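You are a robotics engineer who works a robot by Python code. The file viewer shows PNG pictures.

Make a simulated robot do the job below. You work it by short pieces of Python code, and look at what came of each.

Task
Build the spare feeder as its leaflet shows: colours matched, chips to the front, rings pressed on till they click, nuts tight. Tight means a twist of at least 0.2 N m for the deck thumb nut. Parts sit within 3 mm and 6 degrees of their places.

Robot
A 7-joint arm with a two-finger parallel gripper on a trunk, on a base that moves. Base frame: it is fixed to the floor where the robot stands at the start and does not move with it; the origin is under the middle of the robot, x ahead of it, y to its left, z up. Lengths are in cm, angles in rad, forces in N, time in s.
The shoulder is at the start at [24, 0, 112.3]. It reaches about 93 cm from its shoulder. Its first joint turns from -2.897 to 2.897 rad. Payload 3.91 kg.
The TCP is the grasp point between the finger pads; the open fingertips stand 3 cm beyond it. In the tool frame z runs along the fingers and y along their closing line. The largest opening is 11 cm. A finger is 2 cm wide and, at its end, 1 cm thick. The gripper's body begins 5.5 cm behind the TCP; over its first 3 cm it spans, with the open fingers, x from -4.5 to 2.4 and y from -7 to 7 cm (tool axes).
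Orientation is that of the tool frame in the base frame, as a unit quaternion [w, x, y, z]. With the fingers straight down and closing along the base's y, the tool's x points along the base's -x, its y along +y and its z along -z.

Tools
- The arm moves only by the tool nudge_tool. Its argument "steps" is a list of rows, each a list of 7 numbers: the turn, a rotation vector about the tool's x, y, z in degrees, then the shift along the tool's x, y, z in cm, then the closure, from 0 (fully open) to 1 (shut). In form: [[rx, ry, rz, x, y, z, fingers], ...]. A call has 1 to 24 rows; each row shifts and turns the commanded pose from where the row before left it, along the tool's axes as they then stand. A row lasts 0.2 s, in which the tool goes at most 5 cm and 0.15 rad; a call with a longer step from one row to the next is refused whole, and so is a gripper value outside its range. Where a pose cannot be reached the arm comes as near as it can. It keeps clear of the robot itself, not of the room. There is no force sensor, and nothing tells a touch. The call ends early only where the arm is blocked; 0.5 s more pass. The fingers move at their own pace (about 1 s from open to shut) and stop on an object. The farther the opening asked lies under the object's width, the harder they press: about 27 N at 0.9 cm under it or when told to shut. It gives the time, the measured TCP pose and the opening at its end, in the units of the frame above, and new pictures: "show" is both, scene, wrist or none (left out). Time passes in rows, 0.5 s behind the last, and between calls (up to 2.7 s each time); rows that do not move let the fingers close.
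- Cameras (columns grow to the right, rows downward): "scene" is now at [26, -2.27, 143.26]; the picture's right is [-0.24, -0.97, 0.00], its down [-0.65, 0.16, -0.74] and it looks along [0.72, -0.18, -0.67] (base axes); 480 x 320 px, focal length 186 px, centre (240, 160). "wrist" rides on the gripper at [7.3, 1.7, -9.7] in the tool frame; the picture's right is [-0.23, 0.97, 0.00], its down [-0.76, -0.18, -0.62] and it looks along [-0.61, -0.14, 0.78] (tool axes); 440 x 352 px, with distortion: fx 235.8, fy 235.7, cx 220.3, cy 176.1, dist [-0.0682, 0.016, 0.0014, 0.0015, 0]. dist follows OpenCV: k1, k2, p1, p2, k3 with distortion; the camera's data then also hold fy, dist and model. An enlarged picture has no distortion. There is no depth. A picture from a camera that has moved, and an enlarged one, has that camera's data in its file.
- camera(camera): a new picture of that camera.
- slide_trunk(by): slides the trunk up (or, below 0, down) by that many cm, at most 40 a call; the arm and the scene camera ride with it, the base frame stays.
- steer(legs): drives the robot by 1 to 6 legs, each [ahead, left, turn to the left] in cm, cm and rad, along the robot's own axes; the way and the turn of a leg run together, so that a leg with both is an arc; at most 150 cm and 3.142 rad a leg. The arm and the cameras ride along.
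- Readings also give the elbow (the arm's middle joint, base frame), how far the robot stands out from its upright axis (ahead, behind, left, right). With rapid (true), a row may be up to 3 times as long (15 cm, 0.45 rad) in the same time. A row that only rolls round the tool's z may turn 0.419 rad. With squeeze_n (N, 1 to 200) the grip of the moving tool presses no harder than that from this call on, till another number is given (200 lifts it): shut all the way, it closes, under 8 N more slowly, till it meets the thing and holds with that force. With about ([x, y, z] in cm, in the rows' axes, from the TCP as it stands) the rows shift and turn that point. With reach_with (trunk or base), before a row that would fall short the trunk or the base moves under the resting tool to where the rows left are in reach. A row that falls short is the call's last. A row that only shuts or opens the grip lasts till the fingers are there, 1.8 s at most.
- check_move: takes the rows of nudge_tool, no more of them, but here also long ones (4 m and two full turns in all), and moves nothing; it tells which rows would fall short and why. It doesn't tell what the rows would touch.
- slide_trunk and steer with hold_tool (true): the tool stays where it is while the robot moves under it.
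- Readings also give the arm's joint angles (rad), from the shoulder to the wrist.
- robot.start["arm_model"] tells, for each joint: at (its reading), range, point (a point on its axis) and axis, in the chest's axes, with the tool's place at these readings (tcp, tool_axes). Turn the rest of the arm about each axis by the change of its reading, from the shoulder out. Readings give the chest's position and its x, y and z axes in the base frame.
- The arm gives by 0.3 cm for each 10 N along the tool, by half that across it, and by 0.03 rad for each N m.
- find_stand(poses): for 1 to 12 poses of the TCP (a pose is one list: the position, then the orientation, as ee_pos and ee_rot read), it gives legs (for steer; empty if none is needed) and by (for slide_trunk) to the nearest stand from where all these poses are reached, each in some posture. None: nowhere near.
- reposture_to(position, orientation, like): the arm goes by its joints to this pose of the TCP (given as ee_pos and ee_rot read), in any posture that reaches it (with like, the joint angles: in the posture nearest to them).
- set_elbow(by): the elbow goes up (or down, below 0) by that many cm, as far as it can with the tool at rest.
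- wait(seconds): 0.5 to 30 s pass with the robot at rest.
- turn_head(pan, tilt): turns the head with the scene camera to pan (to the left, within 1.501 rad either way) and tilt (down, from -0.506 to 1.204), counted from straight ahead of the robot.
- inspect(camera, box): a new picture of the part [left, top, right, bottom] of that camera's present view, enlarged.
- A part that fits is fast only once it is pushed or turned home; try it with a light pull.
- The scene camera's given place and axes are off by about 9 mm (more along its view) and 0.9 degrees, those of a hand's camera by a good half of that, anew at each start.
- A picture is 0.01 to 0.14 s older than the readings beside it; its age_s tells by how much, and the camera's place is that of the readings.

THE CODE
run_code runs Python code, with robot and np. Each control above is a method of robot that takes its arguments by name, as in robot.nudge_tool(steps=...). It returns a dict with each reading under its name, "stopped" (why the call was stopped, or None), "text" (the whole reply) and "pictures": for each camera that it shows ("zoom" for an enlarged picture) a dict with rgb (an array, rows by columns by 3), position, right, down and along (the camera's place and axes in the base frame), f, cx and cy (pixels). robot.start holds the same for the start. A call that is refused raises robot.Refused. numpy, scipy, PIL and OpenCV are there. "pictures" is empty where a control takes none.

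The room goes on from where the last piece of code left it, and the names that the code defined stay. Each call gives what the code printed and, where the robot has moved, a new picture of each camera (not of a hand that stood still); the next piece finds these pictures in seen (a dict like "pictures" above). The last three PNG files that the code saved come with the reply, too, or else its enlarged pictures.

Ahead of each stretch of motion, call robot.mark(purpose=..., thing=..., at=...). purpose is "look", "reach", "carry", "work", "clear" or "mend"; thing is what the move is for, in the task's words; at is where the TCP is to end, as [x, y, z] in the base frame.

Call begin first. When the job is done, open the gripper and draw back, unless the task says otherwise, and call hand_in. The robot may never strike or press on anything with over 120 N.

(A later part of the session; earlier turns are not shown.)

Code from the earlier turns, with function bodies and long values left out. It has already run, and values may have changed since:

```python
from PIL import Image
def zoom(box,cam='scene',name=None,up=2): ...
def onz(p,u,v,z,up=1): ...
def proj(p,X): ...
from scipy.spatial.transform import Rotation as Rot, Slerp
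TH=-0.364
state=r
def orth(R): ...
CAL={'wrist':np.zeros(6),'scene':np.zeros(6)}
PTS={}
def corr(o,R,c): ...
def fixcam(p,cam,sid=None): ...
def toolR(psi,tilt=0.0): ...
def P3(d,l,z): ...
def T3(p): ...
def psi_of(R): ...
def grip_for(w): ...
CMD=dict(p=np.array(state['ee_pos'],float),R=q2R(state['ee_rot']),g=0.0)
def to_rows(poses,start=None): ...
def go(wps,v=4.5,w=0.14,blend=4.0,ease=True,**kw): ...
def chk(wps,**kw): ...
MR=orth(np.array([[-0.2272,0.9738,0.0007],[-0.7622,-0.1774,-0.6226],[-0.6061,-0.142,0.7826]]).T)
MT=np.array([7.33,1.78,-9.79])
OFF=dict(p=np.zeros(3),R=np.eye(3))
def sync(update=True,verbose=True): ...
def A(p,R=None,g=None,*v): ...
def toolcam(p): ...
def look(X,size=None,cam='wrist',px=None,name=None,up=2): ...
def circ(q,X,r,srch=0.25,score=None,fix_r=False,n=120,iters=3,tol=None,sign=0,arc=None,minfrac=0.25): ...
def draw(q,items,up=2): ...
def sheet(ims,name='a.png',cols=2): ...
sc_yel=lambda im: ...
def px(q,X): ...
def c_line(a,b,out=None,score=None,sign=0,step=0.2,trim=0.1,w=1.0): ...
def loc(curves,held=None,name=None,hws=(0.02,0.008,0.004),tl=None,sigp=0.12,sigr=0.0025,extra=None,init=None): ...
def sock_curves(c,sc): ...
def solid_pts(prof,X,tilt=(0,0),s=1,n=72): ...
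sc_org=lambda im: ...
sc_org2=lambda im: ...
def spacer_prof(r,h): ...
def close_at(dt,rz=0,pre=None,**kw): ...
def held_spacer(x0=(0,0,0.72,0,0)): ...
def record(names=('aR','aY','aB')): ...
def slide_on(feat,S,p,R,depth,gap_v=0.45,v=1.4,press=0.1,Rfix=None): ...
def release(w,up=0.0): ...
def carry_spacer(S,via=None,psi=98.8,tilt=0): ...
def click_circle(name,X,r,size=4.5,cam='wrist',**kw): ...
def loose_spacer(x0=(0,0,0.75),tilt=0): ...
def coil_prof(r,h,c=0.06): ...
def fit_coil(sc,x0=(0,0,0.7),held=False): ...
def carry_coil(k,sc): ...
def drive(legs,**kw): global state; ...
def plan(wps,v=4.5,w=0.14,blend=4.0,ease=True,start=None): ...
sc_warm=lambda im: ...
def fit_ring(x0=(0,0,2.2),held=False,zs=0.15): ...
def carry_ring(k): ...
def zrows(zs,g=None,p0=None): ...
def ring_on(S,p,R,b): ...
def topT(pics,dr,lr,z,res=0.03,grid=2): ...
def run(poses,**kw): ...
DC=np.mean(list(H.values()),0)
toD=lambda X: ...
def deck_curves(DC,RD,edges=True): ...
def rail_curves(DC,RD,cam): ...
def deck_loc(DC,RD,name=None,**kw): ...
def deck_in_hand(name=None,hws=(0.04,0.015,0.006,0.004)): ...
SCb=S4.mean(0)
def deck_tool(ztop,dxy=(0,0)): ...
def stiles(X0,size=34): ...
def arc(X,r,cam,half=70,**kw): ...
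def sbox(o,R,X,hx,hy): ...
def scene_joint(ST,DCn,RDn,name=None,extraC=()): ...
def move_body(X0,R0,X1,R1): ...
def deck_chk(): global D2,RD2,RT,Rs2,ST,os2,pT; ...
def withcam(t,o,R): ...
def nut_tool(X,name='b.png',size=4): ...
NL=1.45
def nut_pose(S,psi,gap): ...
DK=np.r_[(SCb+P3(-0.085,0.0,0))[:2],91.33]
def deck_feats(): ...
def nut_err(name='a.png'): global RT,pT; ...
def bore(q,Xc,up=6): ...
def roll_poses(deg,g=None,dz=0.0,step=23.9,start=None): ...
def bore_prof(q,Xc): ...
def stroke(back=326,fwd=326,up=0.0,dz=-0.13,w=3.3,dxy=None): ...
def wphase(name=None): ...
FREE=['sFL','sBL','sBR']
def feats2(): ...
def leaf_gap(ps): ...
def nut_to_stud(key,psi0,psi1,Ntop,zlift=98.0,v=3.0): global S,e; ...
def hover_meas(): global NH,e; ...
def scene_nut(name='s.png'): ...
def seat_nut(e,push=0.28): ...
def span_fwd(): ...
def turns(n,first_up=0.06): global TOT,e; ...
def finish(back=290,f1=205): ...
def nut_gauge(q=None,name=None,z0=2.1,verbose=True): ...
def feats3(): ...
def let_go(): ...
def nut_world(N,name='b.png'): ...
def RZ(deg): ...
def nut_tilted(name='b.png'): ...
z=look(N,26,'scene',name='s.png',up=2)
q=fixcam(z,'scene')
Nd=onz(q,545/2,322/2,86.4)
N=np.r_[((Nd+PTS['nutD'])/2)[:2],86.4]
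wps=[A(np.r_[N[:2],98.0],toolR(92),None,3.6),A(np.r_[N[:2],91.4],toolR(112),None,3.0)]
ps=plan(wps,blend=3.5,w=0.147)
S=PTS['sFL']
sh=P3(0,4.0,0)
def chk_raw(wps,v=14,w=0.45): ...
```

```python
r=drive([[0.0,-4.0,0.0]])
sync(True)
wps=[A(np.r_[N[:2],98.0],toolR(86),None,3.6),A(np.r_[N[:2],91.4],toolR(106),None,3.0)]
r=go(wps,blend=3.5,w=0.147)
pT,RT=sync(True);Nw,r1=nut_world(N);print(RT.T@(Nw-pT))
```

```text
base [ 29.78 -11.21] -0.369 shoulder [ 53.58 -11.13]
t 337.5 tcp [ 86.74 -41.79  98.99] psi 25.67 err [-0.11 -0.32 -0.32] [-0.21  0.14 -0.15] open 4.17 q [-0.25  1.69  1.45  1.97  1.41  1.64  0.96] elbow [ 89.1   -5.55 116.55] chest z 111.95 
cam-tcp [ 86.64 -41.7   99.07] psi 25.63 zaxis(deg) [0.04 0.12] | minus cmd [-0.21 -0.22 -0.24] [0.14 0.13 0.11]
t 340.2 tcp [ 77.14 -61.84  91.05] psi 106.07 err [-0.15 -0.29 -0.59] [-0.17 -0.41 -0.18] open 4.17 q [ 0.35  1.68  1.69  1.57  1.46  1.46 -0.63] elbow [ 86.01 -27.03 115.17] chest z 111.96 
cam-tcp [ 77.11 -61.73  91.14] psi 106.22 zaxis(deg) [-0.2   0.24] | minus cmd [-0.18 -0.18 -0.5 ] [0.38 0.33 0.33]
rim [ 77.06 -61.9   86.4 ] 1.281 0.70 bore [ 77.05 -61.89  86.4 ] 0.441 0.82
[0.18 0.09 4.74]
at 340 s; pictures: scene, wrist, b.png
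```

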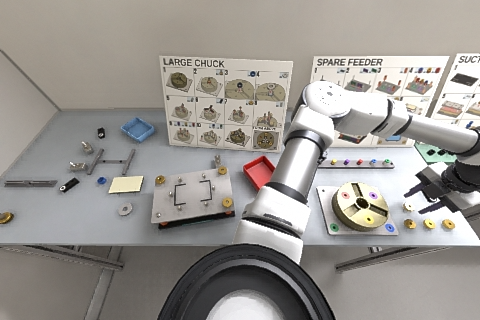

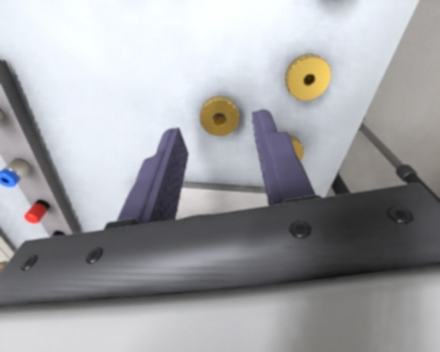

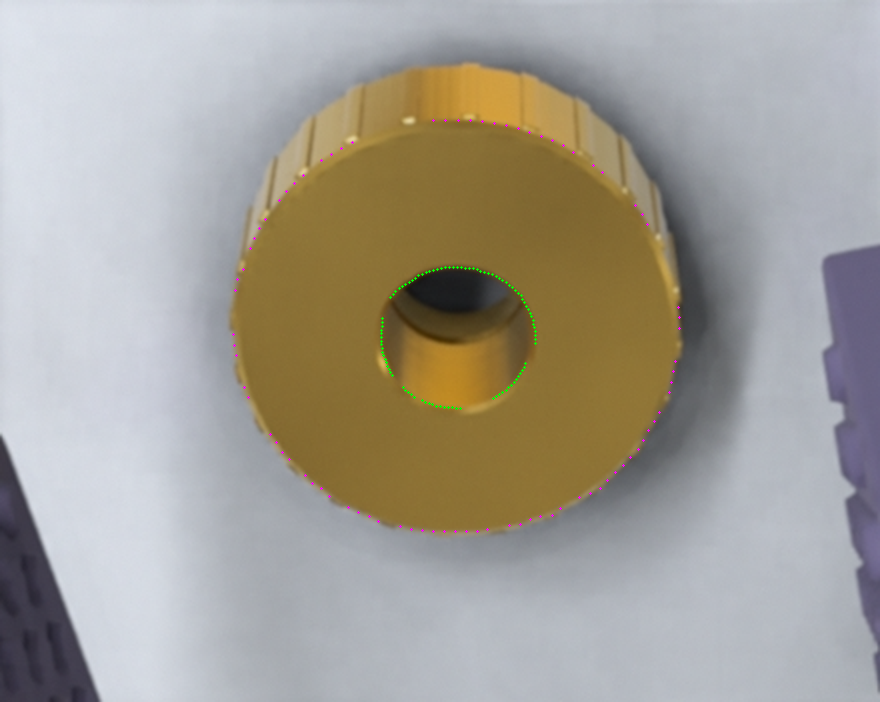

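```python
r=close_at((0.18,0.09,2.64),0)
assert 2.35<state['opening']<2.56
q,Xc,rc,X2,r2=nut_tool([0,0,2.1]);NH=np.array([X2[0],X2[1],2.1])
OFF['p']=P3(-0.2,-0.15,-0.3);OFF['R']=Rot.from_rotvec(P3(np.radians(0.2),np.radians(0.2),0)).as_matrix()
S=PTS['sFL'];pS,RSt=nut_pose(S,268,0.6)
wps=[A(np.r_[N[:2],98.3],toolR(126),None,3.4),A(P3(83,-20,98.4),toolR(198),None,4.8),A(P3(81.5,-1,98.4),toolR(232),None,4.4),A(pS+[0,0,1.7],toolR(262),None,3.8),A(pS,RSt,None,1.2)]
ps=plan(wps,blend=5.0,w=0.147);print(len(ps))
for p,R,g in ps[:6]+ps[-6:]:print(T3(p),'%.0f'%psi_of(R))
t=robot.check_move(steps=to_rows(ps)[:24])['text'];print(t)
if 'every row' in t and len(ps)<=24:
    robot.mark(purpose='carry',thing='deck thumb nut',at=[float(x) for x in pS-[0,0,1.2]]);FREE.remove('sFL')
    r=run(ps)
    q,Xc,rc,X2,r2=nut_tool([0,0,2.1]);NH=np.array([X2[0],X2[1],2.1])
    pT,RT=loc(feats3(),name='a.png');e=pT+RT@(NH+[0,0,NL])-S;print('nut-stud',T3(e));scene_nut()
```

```text
t 342.2 tcp [ 77.12 -62.09  88.6 ] psi 106.24 err [-0.14 -0.34 -0.4 ] [-0.17 -0.41 -0.35] open 2.44 q [ 0.36  1.65  1.72  1.56  1.49  1.42 -0.62] elbow [ 85.83 -27.14 113.9 ] chest z 111.95 
hole [-0.1   0.02  2.1 ] 0.455 0.74 rim [-0.09  0.02  2.1 ] 1.241 0.54
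22
[ 77.26 -61.73  90.67] 109
[ 77.27 -61.68  94.01] 116
[ 77.4  -60.79  97.  ] 124
[ 77.84 -57.68  98.56] 133
[ 78.5  -53.03  98.62] 141
[ 79.16 -48.36  98.63] 149
[80.4   0.77 98.69] -124
[78.55  4.01 98.67] -116
[76.52  7.15 98.66] -108
[74.49 10.28 98.64] -100
[74.08 10.91 97.53] -94
[74.08 10.91 96.94] -92
every row is in reach
t 347.4 tcp [73.71 10.71 96.69] psi -91.73 err [-0.38 -0.2  -0.25] [-0.08  0.   -0.27] open 2.44 q [-2.05  1.5   1.36  2.47  1.45  1.75 -1.97] elbow [ 40.01  22.38 110.25] chest z 111.95 
hole [-0.09  0.02  2.1 ] 0.459 1.00 rim [-0.09  0.02  2.1 ] 1.245 0.62
loc: tcp [73.77 10.76 96.72] psi -91.74 z [ 0.32 -0.2 ] | -cmd [-0.32 -0.15 -0.22] [-0.   -0.11  0.26] | n 208 inl 177 med 0.0005 dx [ 0.12 -0.17 -0.09] [0.1  0.07 0.  ]
nut-stud [-0.1  -0.02  0.68]
at 347 s; pictures: scene, wrist, b.png, a.png, s.png
```

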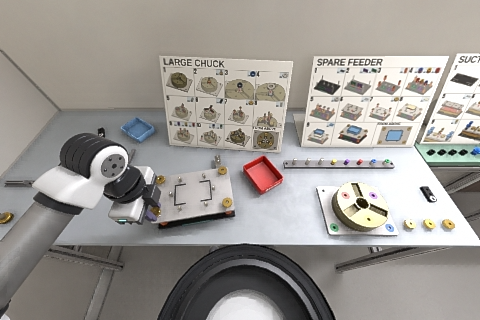

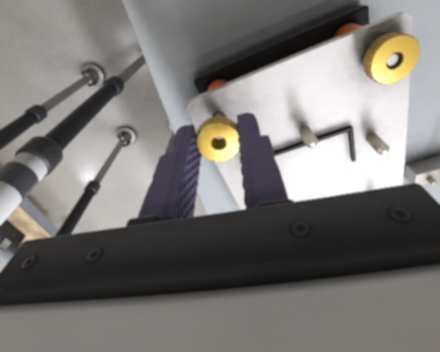

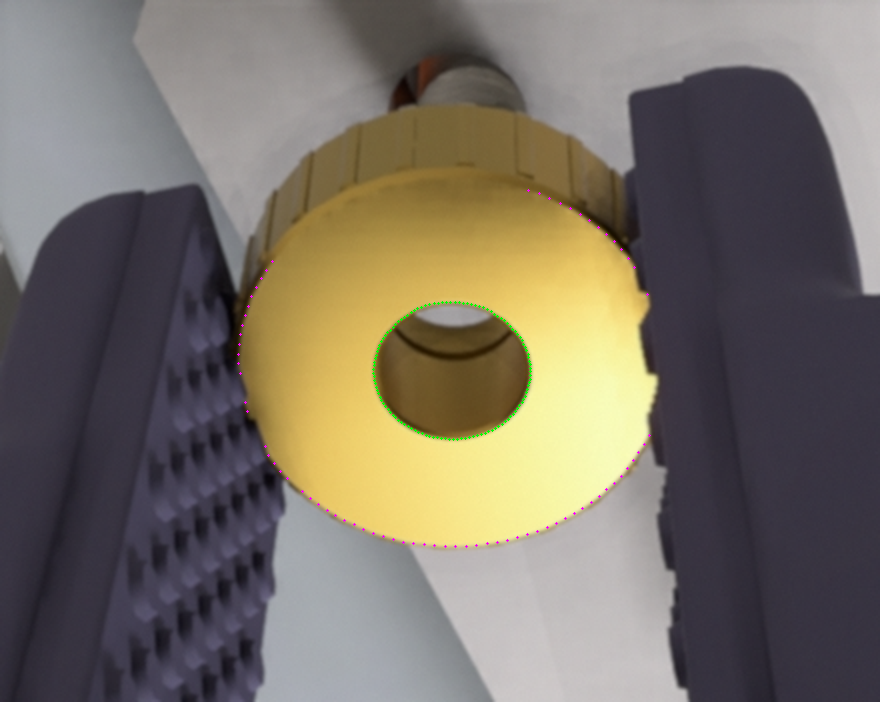

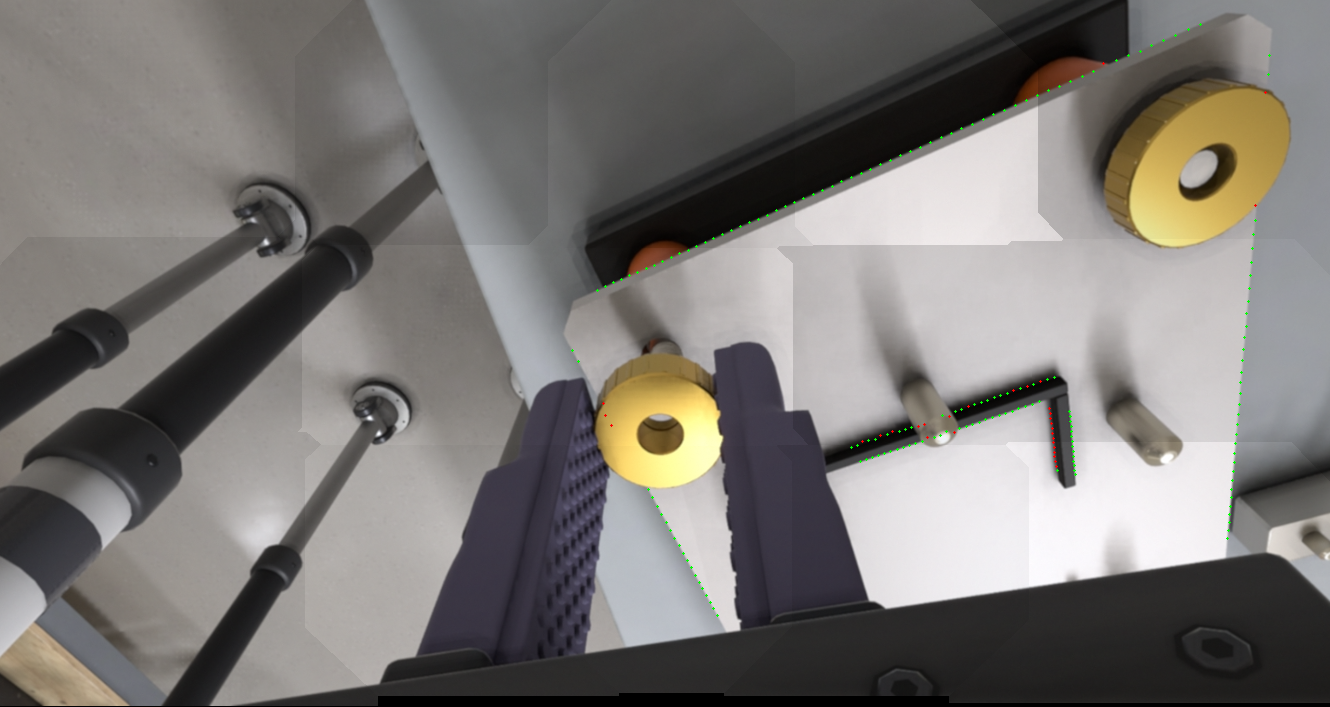

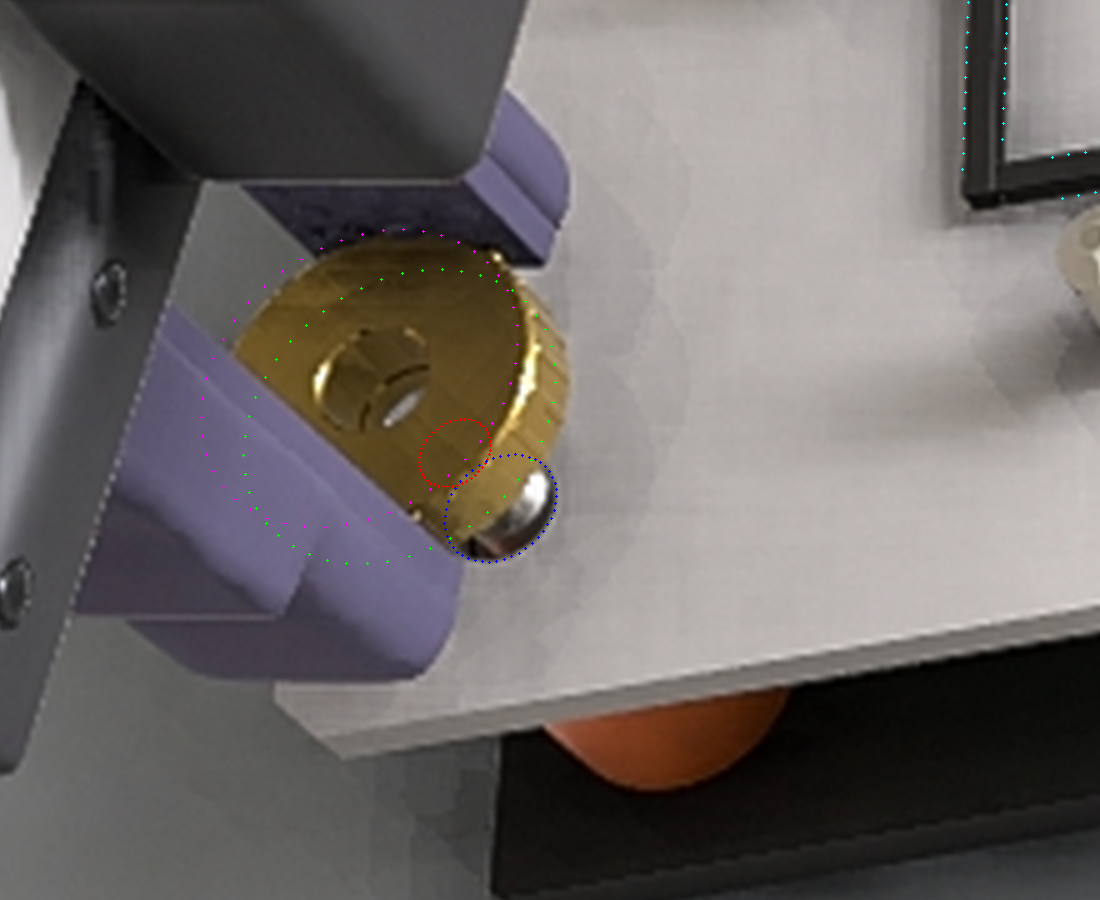

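```python
z=look(S+[0,0,0.3],4,'wrist');q=toolcam(z);th=np.linspace(0,2*np.pi,48);DD=np.stack([np.cos(th),np.sin(th),0*th],1)
NH=circ(toolcam(look(pT+RT@NH,4,'wrist')),[-0.16,0.02,2.21],0.46,srch=0.1)[0];print(NH)
Image.fromarray(draw(q,[(proj(q,(np.r_[S[:2],91.33]+0.4*DD-pT)@RT)[0],(255,0,0)),(proj(q,(np.r_[S[:2]+(DK-SCb)[:2],91.33]+0.48*DD-pT)@RT)[0],(0,255,255)),(proj(q,NH+[0,0,0.9]+1.29*DD)[0],(0,255,0))],3)[150:700,400:950]).save('b.png')
e=pT+RT@(NH+[0,0,NL])-S;print('nut-stud',T3(e));scene_nut()
```

```text
[-0.15  0.    2.21]
nut-stud [-0.11 -0.08  0.57]
at 347 s; pictures: b.png, s.png
```

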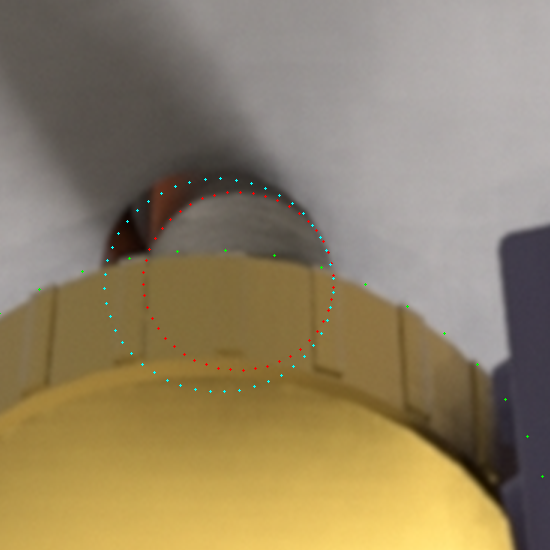

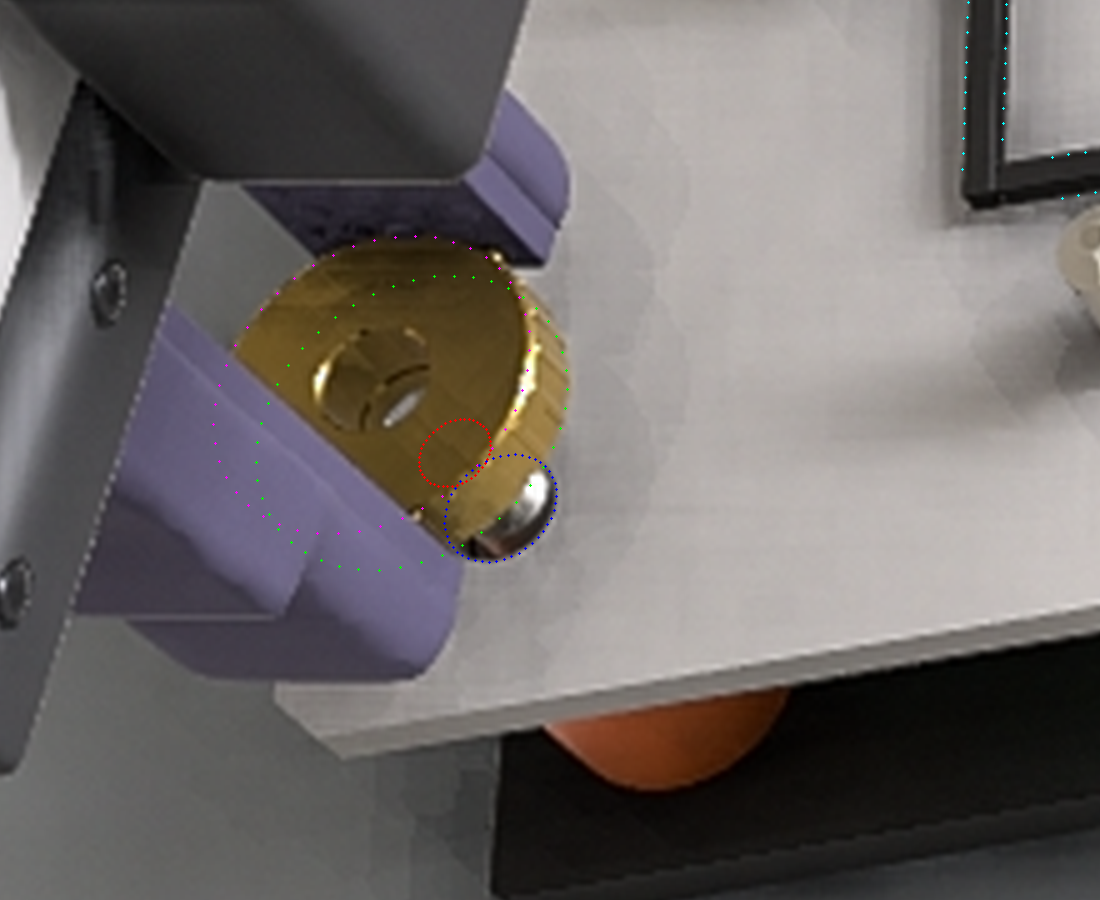

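```python
dep,e2=seat_nut(e,push=0.38);i1=nut_gauge.img
assert e2[2]<-0.45 and 0.6<dep<0.9
robot.mark(purpose='work',thing='deck thumb nut',at=[float(x) for x in np.r_[S[:2],94.8]])
TOT=span_fwd();ecc=np.r_[NH[:2],0];c0=CMD['p']+CMD['R']@ecc
ps=[(c0-R@ecc,R,g) for p,R,g in roll_poses(TOT)]
try:r=run(ps)
except robot.Refused as ex:
    print('refused',ex);r=run(roll_poses(TOT))
nut_gauge();sheet([i1,nut_gauge.img],'b.png');e=nut_err(None);print(TOT)
```

```text
t 348.6 tcp [73.93 10.72 95.52] psi -91.73 err [-0.27 -0.27  0.1 ] [-0.14  0.1  -0.27] open 2.44 q [-2.05  1.45  1.39  2.48  1.5   1.77 -1.97] elbow [ 40.2   22.41 108.33] chest z 112.02 
nut in hand [-0.07  0.02] r 0.458 tip depth 0.78 rib phase 1.7 (38)
loc: tcp [73.95 10.62 95.43] psi -91.88 z [ 0.34 -0.17] | -cmd [-0.25 -0.37  0.02] [ 0.03 -0.14  0.12] | n 128 inl 93 med 0.0003 dx [ 0.1   0.02 -0.02] [0.01 0.04 0.02]
nut-stud [ 0.07 -0.22 -0.71]
t 351.6 tcp [73.75 10.69 95.28] psi -7.86 err [-0.3  -0.17 -0.14] [-0.17  0.23 -0.14] open 2.44 q [-2.05  1.44  1.38  2.48  1.5   1.79  2.84] elbow [ 40.69  22.12 107.72] chest z 111.61 
nut in hand [-0.08  0.02] r 0.457 tip depth 0.69 rib phase 1.0 (41)
loc: tcp [73.78 10.73 95.33] psi -7.86 z [0.21 0.07] | -cmd [-0.26 -0.13 -0.08] [ 0.27 -0.01  0.13] | n 59 inl 43 med 0.0006 dx [ 0.14  0.05 -0.02] [-0.04  0.05 -0.06]
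nut-stud [ 0.05  0.04 -0.82]
275.99376991451754
at 352 s; pictures: scene, wrist, b.png
```

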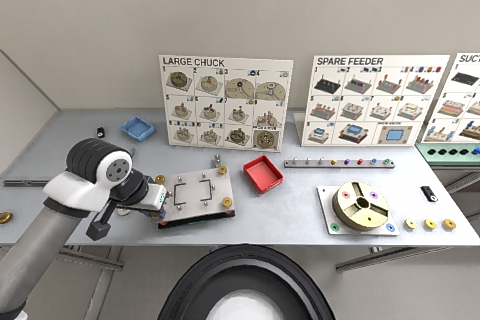

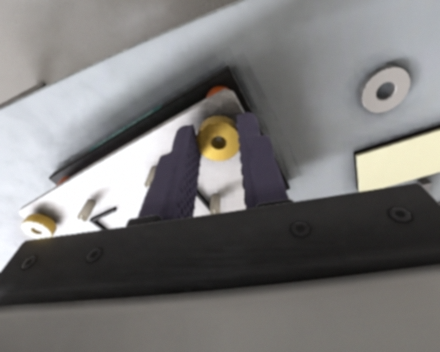

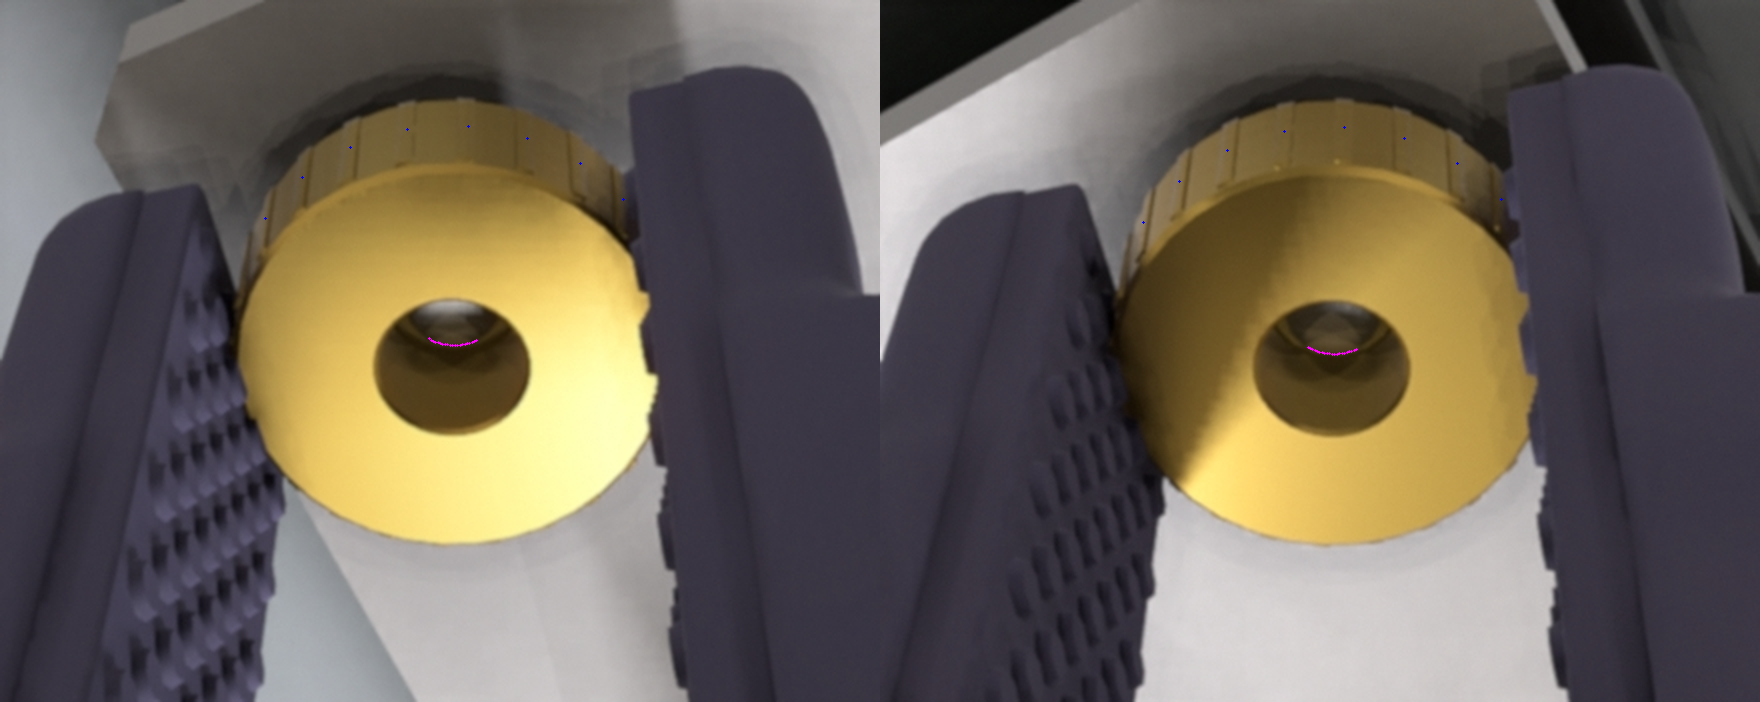

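```python
def turns(n,first_up=0.06,dxy=None):
    global TOT,e
    ims=[]
    for k in range(n):
        back=np.degrees(state['joint angles'][6]+2.88)
        stroke(back=back,up=first_up if k==0 else 0.01,dxy=dxy if k==0 else None)
        assert 2.35<state['opening']<2.56
        f=span_fwd();run(roll_poses(f,dz=-0.135*f/328));TOT+=f
        Xc,dep,ph=nut_gauge();ims.append(nut_gauge.img[100:580,200:700]);print('total',TOT)
    sheet(ims,'b.png',3);return dep
dxy=c0-CMD['p'];dxy[2]=0;print(T3(dxy))
dep=turns(3,first_up=0.1,dxy=dxy)
```

```text
[ 0.15 -0.02  0.  ]
t 356.4 tcp [73.95 10.68 95.34] psi -39.81 err [-0.24 -0.16 -0.18] [-0.4   0.1  -0.28] open 2.44 q [-2.05  1.48  1.4   2.48  1.5   1.75 -2.88] elbow [ 40.49  22.51 109.05] chest z 111.94 
t 359.8 tcp [73.91 10.61 95.19] psi -8.69 err [-0.29 -0.23 -0.19] [-0.03 -0.16  0.18] open 2.44 q [-2.05  1.45  1.4   2.48  1.51  1.77  2.86] elbow [ 40.59  22.22 108.39] chest z 112.38 
nut in hand [0.08 0.03] r 0.453 tip depth 0.57 rib phase 14.0 (36)
total 604.4131780835055
t 364.5 tcp [73.89 10.73 95.19] psi -39.66 err [-0.3  -0.11 -0.2 ] [-0.04  0.03 -0.03] open 2.44 q [-2.05  1.47  1.4   2.48  1.5   1.76 -2.88] elbow [ 40.31  22.37 109.01] chest z 111.79 
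t 367.9 tcp [73.85 10.66 95.04] psi -8.33 err [-0.34 -0.18 -0.22] [-0.06  0.2   0.05] open 2.44 q [-2.05  1.46  1.39  2.48  1.5   1.77  2.85] elbow [ 40.39  22.32 108.25] chest z 111.61 
nut in hand [0.05 0.02] r 0.455 tip depth 0.43 rib phase 14.0 (30)
total 933.0044735910326
t 372.7 tcp [73.85 10.66 95.08] psi -39.40 err [-0.34 -0.18 -0.19] [ 0.01  0.12 -0.46] open 2.44 q [-2.05  1.45  1.4   2.48  1.51  1.77 -2.89] elbow [ 40.45  22.37 108.5 ] chest z 112.03 
t 376.3 tcp [73.83 10.6  94.9 ] psi -8.69 err [-0.36 -0.24 -0.23] [-0.03  0.31  0.01] open 2.44 q [-2.04  1.46  1.4   2.48  1.5   1.76  2.86] elbow [ 40.35  22.33 108.7 ] chest z 111.69 
nut in hand [0.07 0.02] r 0.454 tip depth 0.29 rib phase 12.8 (33)
total 1261.824952216612
at 376 s; pictures: scene, wrist, b.png
```

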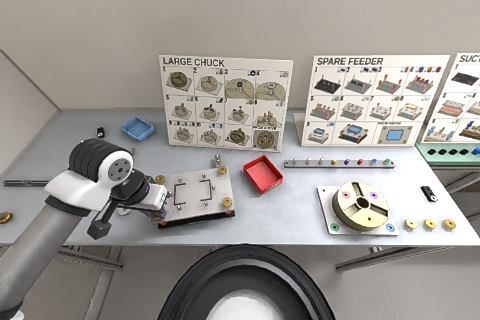

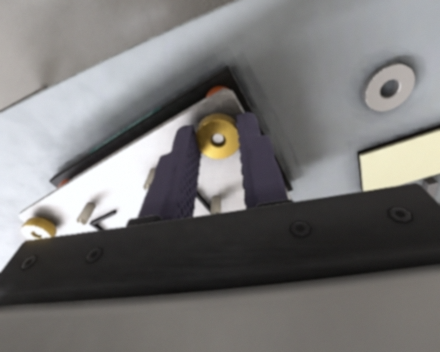

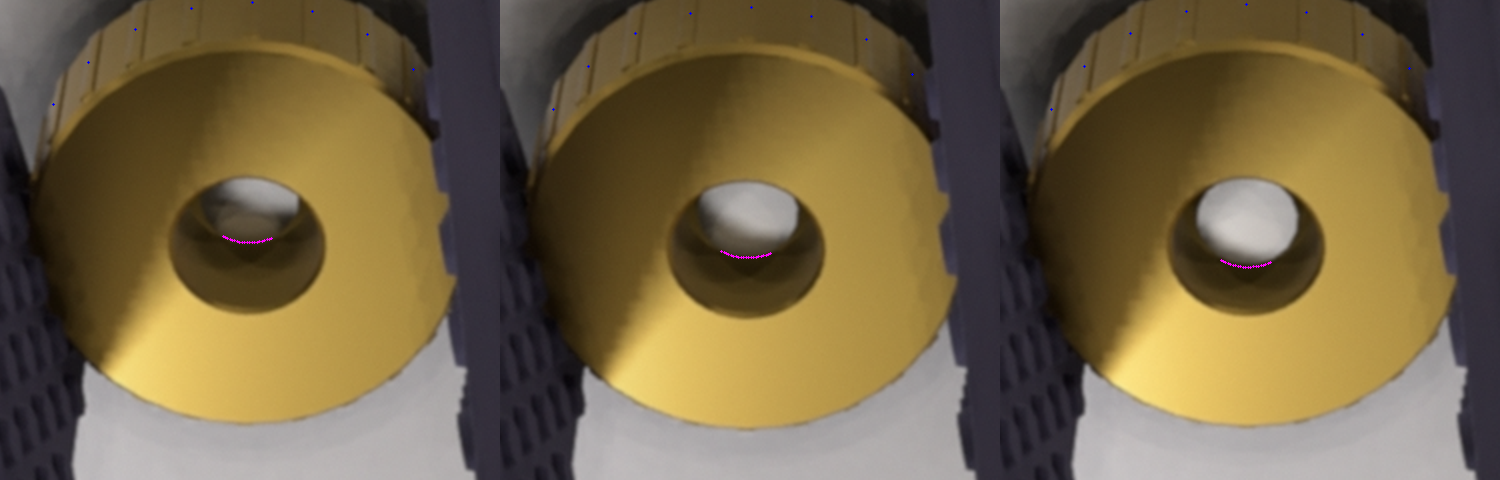

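```python
finish(back=328,f1=210)
```

```text
t 381.0 tcp [73.86 10.57 94.9 ] psi -40.23 err [-0.34 -0.27 -0.26] [-0.18  0.24 -0.45] open 2.45 q [-2.05  1.48  1.42  2.48  1.51  1.74 -2.88] elbow [ 40.19  22.23 109.5 ] chest z 112.0 
t 383.4 tcp [73.93 10.53 94.94] psi 109.56 err [-0.27 -0.31 -0.17] [ 0.12 -0.34 -0.24] open 2.48 q [-2.05  1.45  1.4   2.48  1.51  1.76  0.79] elbow [ 40.49  22.35 108.11] chest z 111.83 
nut in hand [0.02 0.02] r 0.430 tip depth 0.21 rib phase 11.7 (57)
   world rib phase 7.2 psi 109.49 cmd 109.32 open 2.48
t 384.7 tcp [73.9  10.49 94.92] psi 71.68 err [-0.3  -0.36 -0.19] [-0.15 -0.08  0.14] open 2.45 q [-2.05  1.46  1.41  2.48  1.51  1.75  1.46] elbow [ 40.03  22.36 108.49] chest z 112.07 
nut in hand [-0.04  0.02] r 0.431 tip depth 0.23 rib phase 3.9 (66)
   world rib phase 7.1 psi 71.77 cmd 71.82 open 2.45
nut followed by -0.04234332212196534
at 385 s; pictures: scene, wrist, b.png
```

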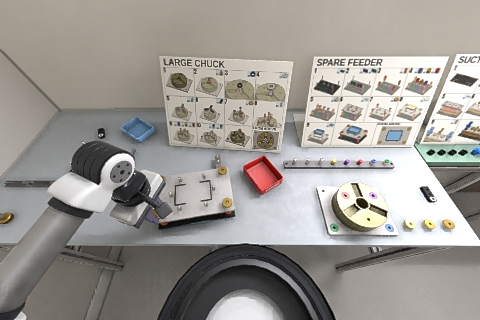

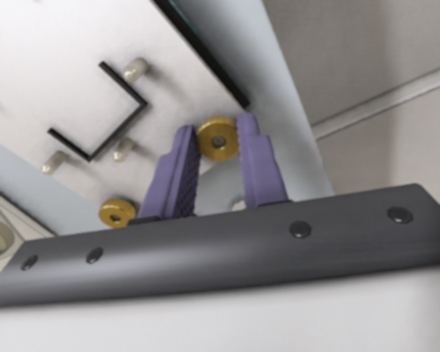

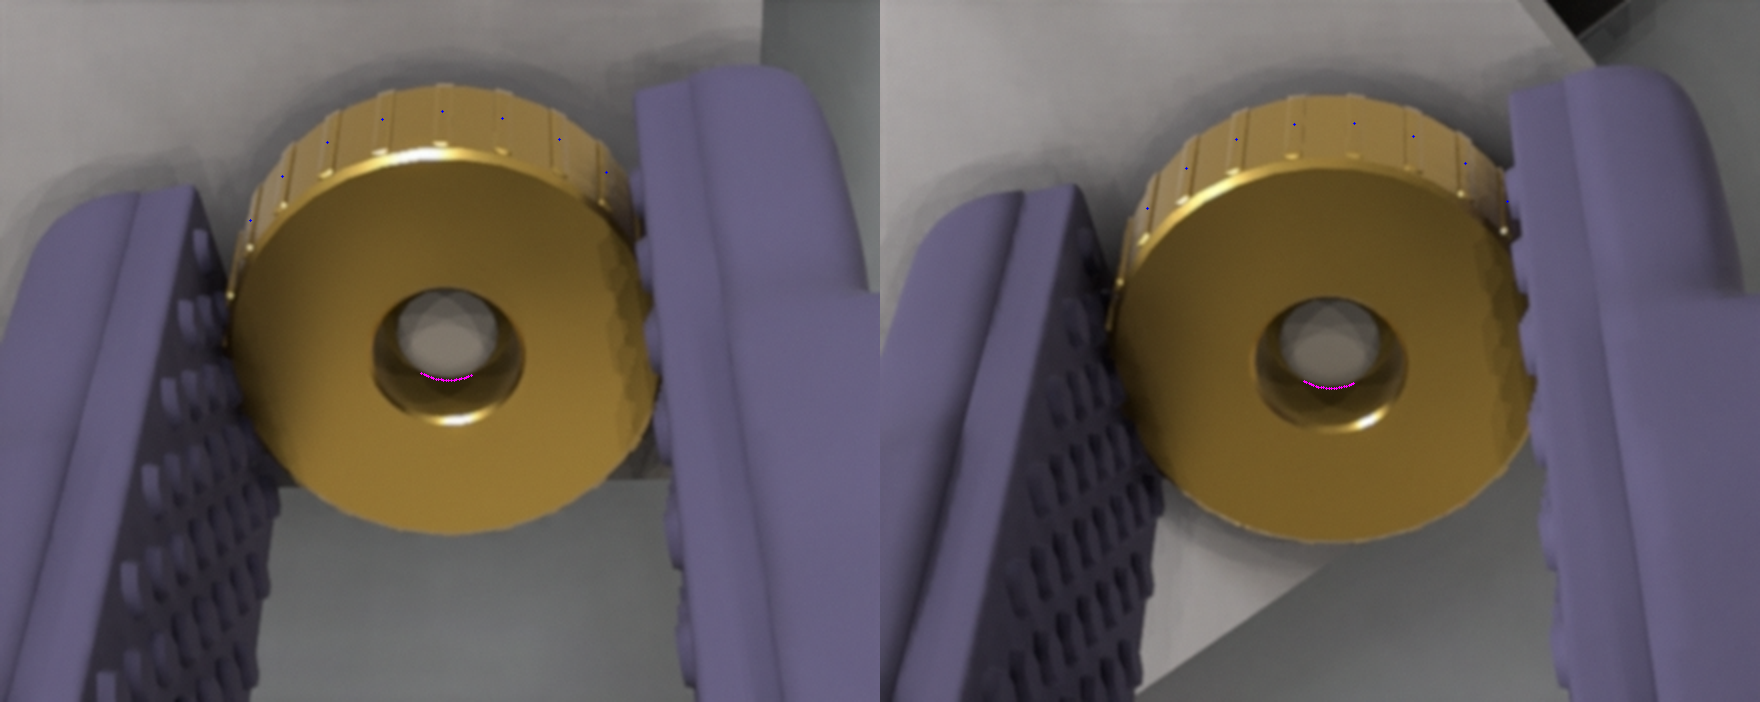

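```python
z1=zoom([305,115,365,155],'scene');z2=zoom([350,115,410,155],'scene');z3=zoom([375,88,435,128],'scene');z4=look(P3(111.5,30,86.5),16,'scene')
sheet([np.array(Image.fromarray(x['rgb']).resize((900,600),Image.LANCZOS)) for x in(z1,z2,z3,z4)],'b.png')
```

```text
at 385 s; pictures: b.png
```

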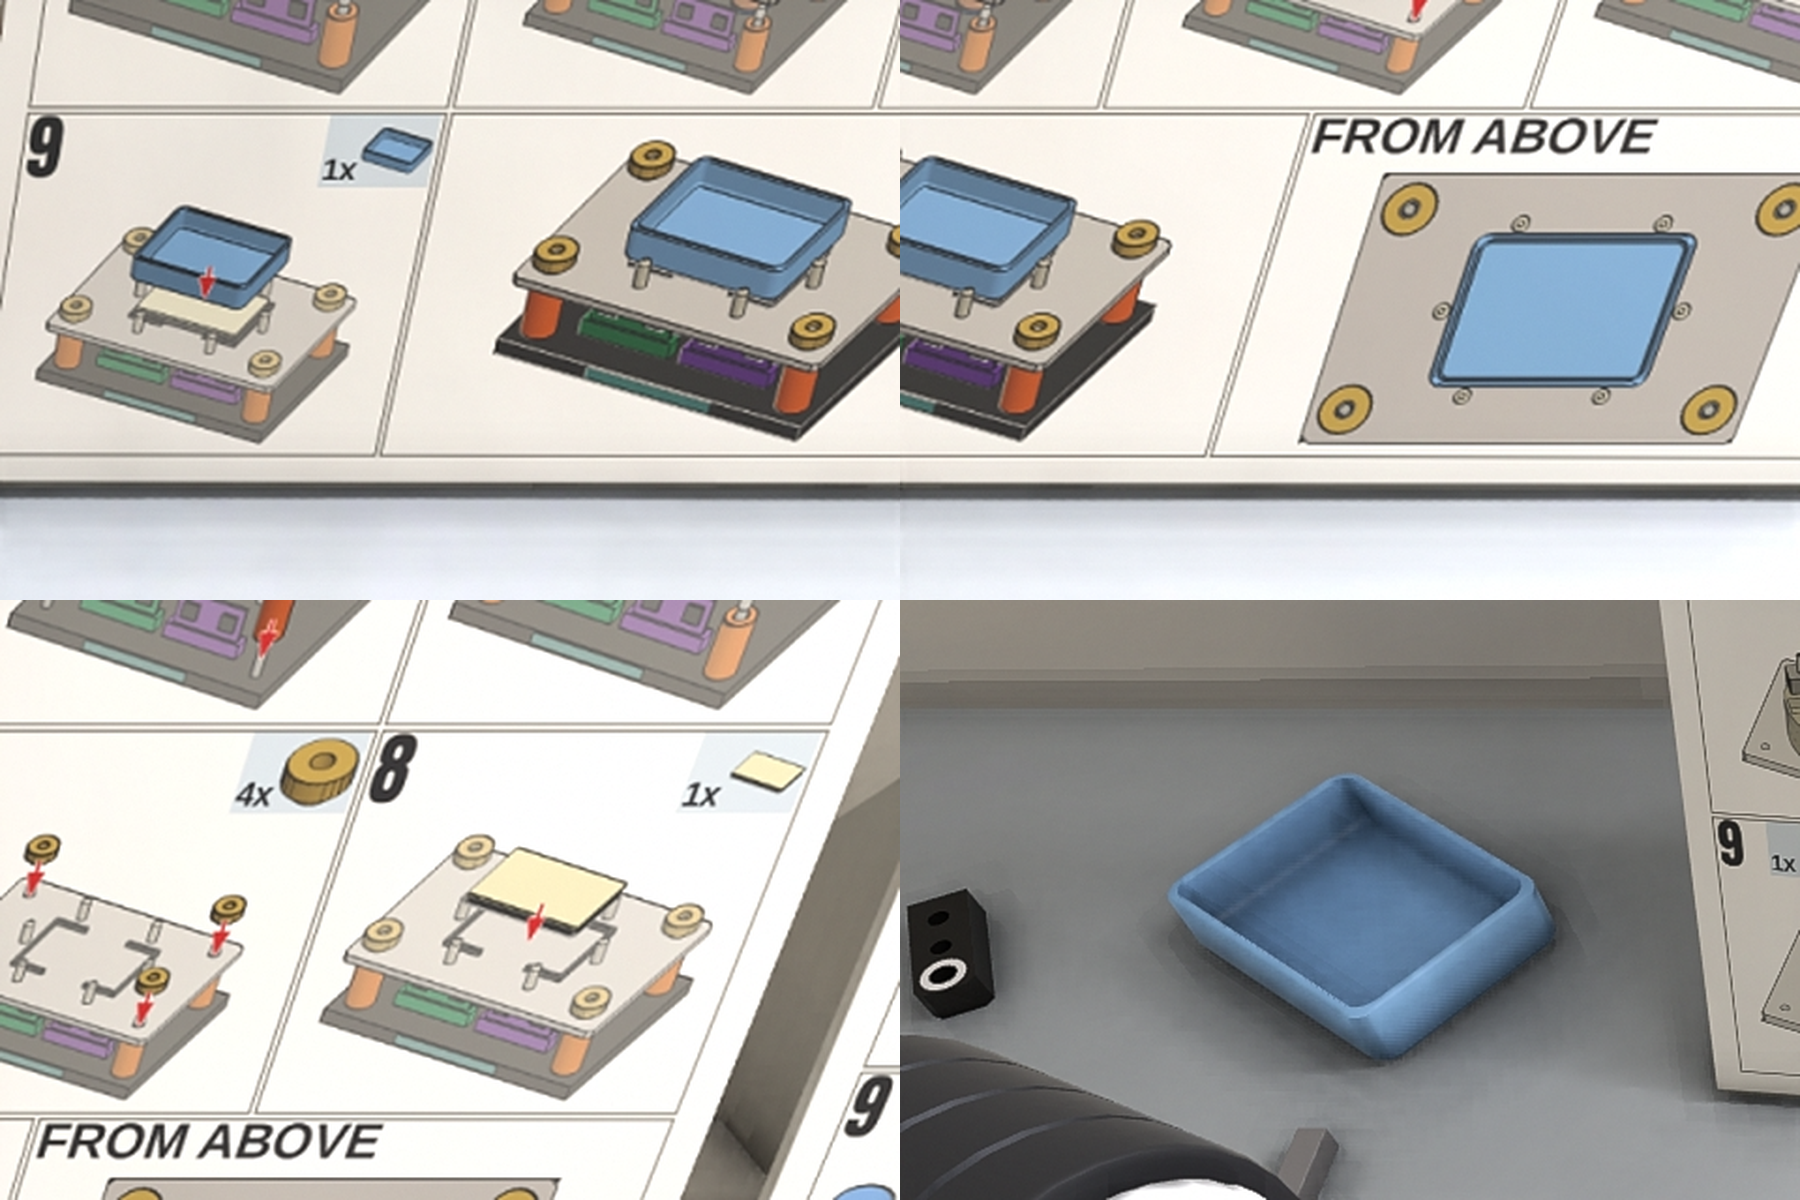

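```python
robot.mark(purpose='clear',thing='deck thumb nut',at=[float(x) for x in CMD['p']+[0,0,3.5]])
release(4.0)
PC=np.mean([PTS['pad'+k] for k in('BL','BR','FL','FR')],0);ud=PTS['padBL']+PTS['padFL']-PTS['padBR']-PTS['padFR'];psiP=np.degrees(np.arctan2(ud[1],ud[0])-TH);print(T3(PC),psiP)
OFF['p']=P3(-0.27,-0.25,-0.28);OFF['R']=Rot.from_rotvec(P3(np.radians(0.1),np.radians(0.1),0)).as_matrix()
robot.mark(purpose='reach',thing='pad',at=[float(x) for x in np.r_[PC[:2],88.35]])
wps=[(CMD['p']+[0,0,3.8],RZ(3)@CMD['R'],None,2.2),A(np.r_[PC[:2],98.0],toolR(psiP),grip_for(7.2),3.8),A(np.r_[PC[:2],91.3],toolR(psiP),None,3.0)]
ps=plan(wps,blend=3.5)
for p,R,g in ps:print(T3(p),'%.0f %.2f'%(psi_of(R),g))
t=robot.check_move(steps=to_rows(ps))['text'];print(t)
assert 'every row' in t
r=run(ps);pT,RT=sync(True)
def rect_curves(C,R,a,b,trim=0.3,score=None,sign=0):
    W=lambda u,v:C+R@np.array([u,v,0.])
    return [c_line(W(-a+trim,b*s),W(a-trim,b*s),out=R[:,1]*s,score=score,sign=sign,step=0.15) for s in(1,-1)]+[c_line(W(a*s,-b+trim),W(a*s,b-trim),out=R[:,0]*s,score=score,sign=sign,step=0.15) for s in(1,-1)]
RP=np.stack([ud/np.linalg.norm(ud)*[1,1,0],np.cross([0,0,1],ud/np.linalg.norm(ud)),[0,0,1.]],1);RP=orth(RP)
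pT2,RT2=loc(rect_curves(PC,RP,4.8,2.785,score=sc_yel,sign=-1),name='a.png')
print('pad in tool',RT2.T@(PC-pT2),psi_of(RT2)-psiP)
```

```text
t 385.4 tcp [73.91 10.49 94.92] psi 71.94 err [-0.29 -0.35 -0.19] [-0.15 -0.08 -0.12] open 4.05 q [-2.05  1.46  1.41  2.48  1.51  1.75  1.45] elbow [ 40.03  22.36 108.49] chest z 112.07 
[86.5  26.16 86.  ] 92.84979317424778
[74.2  10.84 96.16] 73 0.64
[74.38 11.07 98.21] 75 0.64
[76.41 13.58 98.8 ] 78 0.35
[78.69 16.41 98.68] 81 0.35
[80.97 19.23 98.57] 85 0.35
[83.25 22.06 98.46] 88 0.35
[85.52 24.86 98.16] 91 0.35
[86.72 26.35 95.88] 93 0.35
[86.77 26.41 93.01] 93 0.35
[86.77 26.41 91.58] 93 0.35
every row is in reach
t 387.9 tcp [86.34 26.25 91.27] psi 92.78 err [-0.42 -0.17 -0.31] [-0.48  0.04  0.07] open 7.25 q [-1.76  1.56  1.56  1.81  1.58  1.59  1.47] elbow [ 50.37  25.09 111.61] chest z 111.8 
cam-tcp [86.43 26.37 91.29] psi 92.70 zaxis(deg) [-0.23 -0.06] | minus cmd [-0.34 -0.04 -0.29] [ 0.04  0.33 -0.15]
loc: tcp [86.36 26.3  91.39] psi 92.74 z [-0.26 -0.04] | -cmd [-0.41 -0.11 -0.19] [ 0.06  0.36 -0.11] | n 182 inl 182 med 0.0002 dx [ 0.05 -0.   -0.13] [-0.01  0.05 -0.01]
pad in tool [ 0.14 -0.16  5.39] -0.10877721474376756
at 388 s; pictures: scene, wrist, a.png
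```

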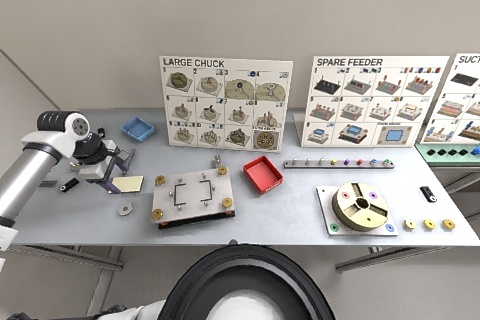

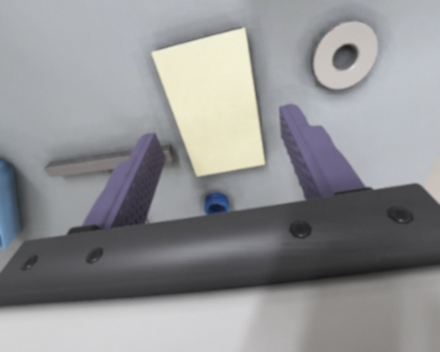

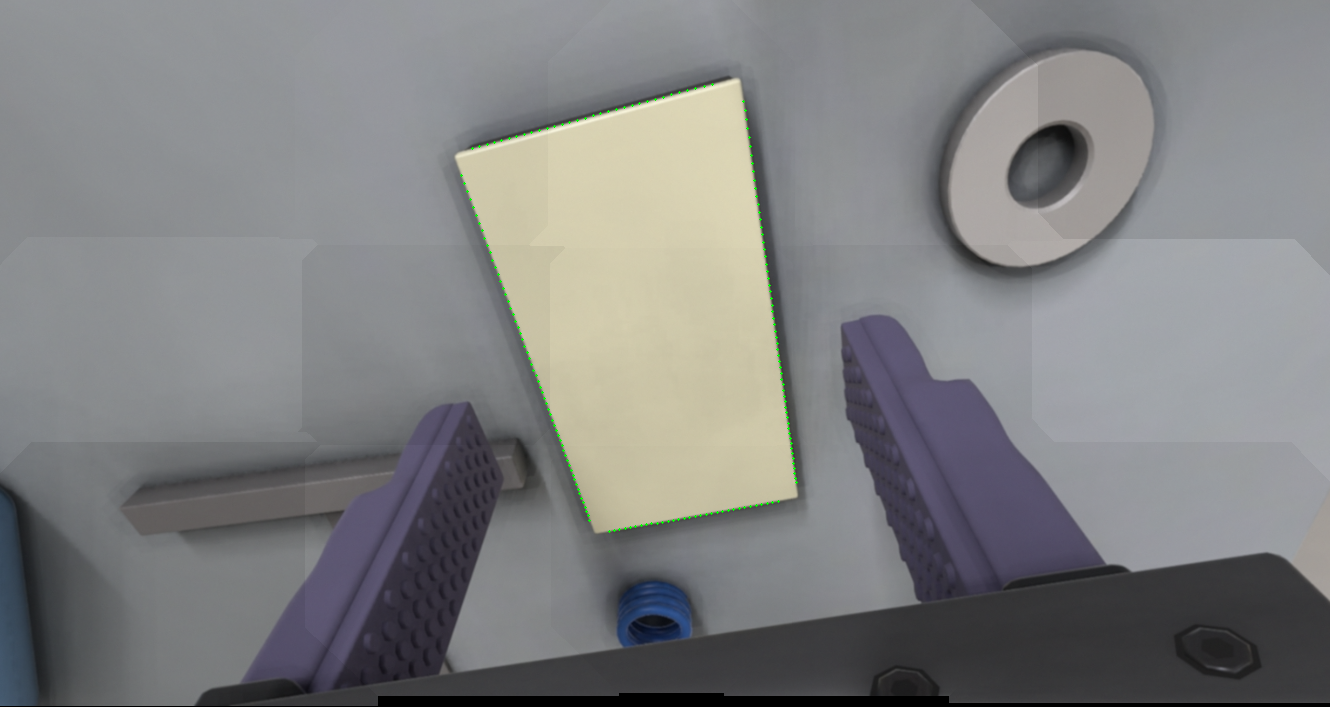

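```python
om,Rm=corr(MT,MR,CAL['wrist'])
def ov2tool(u,v,z):d=Rm@np.array([u/700-0.95,v/700-0.76,1]);return om+d*(z-om[2])/d[2]
print('rest corner',ov2tool(517,440,6.39),ov2tool(527,455,5.5),'deck start z',DC[2])
assert ov2tool(517,440,6.39)[0]<-1.3
r=close_at((0.14,-0.16,2.99),-0.1)
PH=dict(t=np.array([0,0,2.4]),R=np.array([[-1,0,0],[0,1,0],[0,0,-1.]]))
def in_hand(H,curves_fn,name=None,hws=(0.03,0.012,0.006,0.004),sigp=0.4,sigr=0.02):
    import io,contextlib
    with contextlib.redirect_stdout(io.StringIO()) as f:pt,Rt=loc(curves_fn(H['t'],H['R']),name=name,hws=hws,sigp=sigp,sigr=sigr,init=(om,Rm))
    H['t']=Rt.T@(H['t']-pt);H['R']=Rt.T@H['R']
    print('in hand',H['t'],'turn',np.degrees(Rot.from_matrix(H['R']@np.diag([-1,1,-1.])).as_rotvec()),f.getvalue().split('|')[-1][:32])
pad_c=lambda t,R:rect_curves(t,R,4.8,2.785,score=sc_yel,sign=-1)
in_hand(PH,pad_c,'a.png')
```

```text
rest corner [-1.92 -4.37  6.39] [-1.92 -3.94  5.5 ] deck start z 85.65264838743141
t 390.2 tcp [86.57 26.13 88.34] psi 93.20 err [-0.37 -0.15 -0.25] [-0.16 -0.01 -0.25] open 5.57 q [-1.76  1.52  1.61  1.81  1.63  1.54  1.46] elbow [ 50.5   25.01 109.78] chest z 111.8 
in hand [0.   0.01 2.32] turn [ 0.28 -0.13  0.08]  n 143 inl 143 med 0.0001 dx [-0
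at 390 s; pictures: scene, wrist, a.png
```

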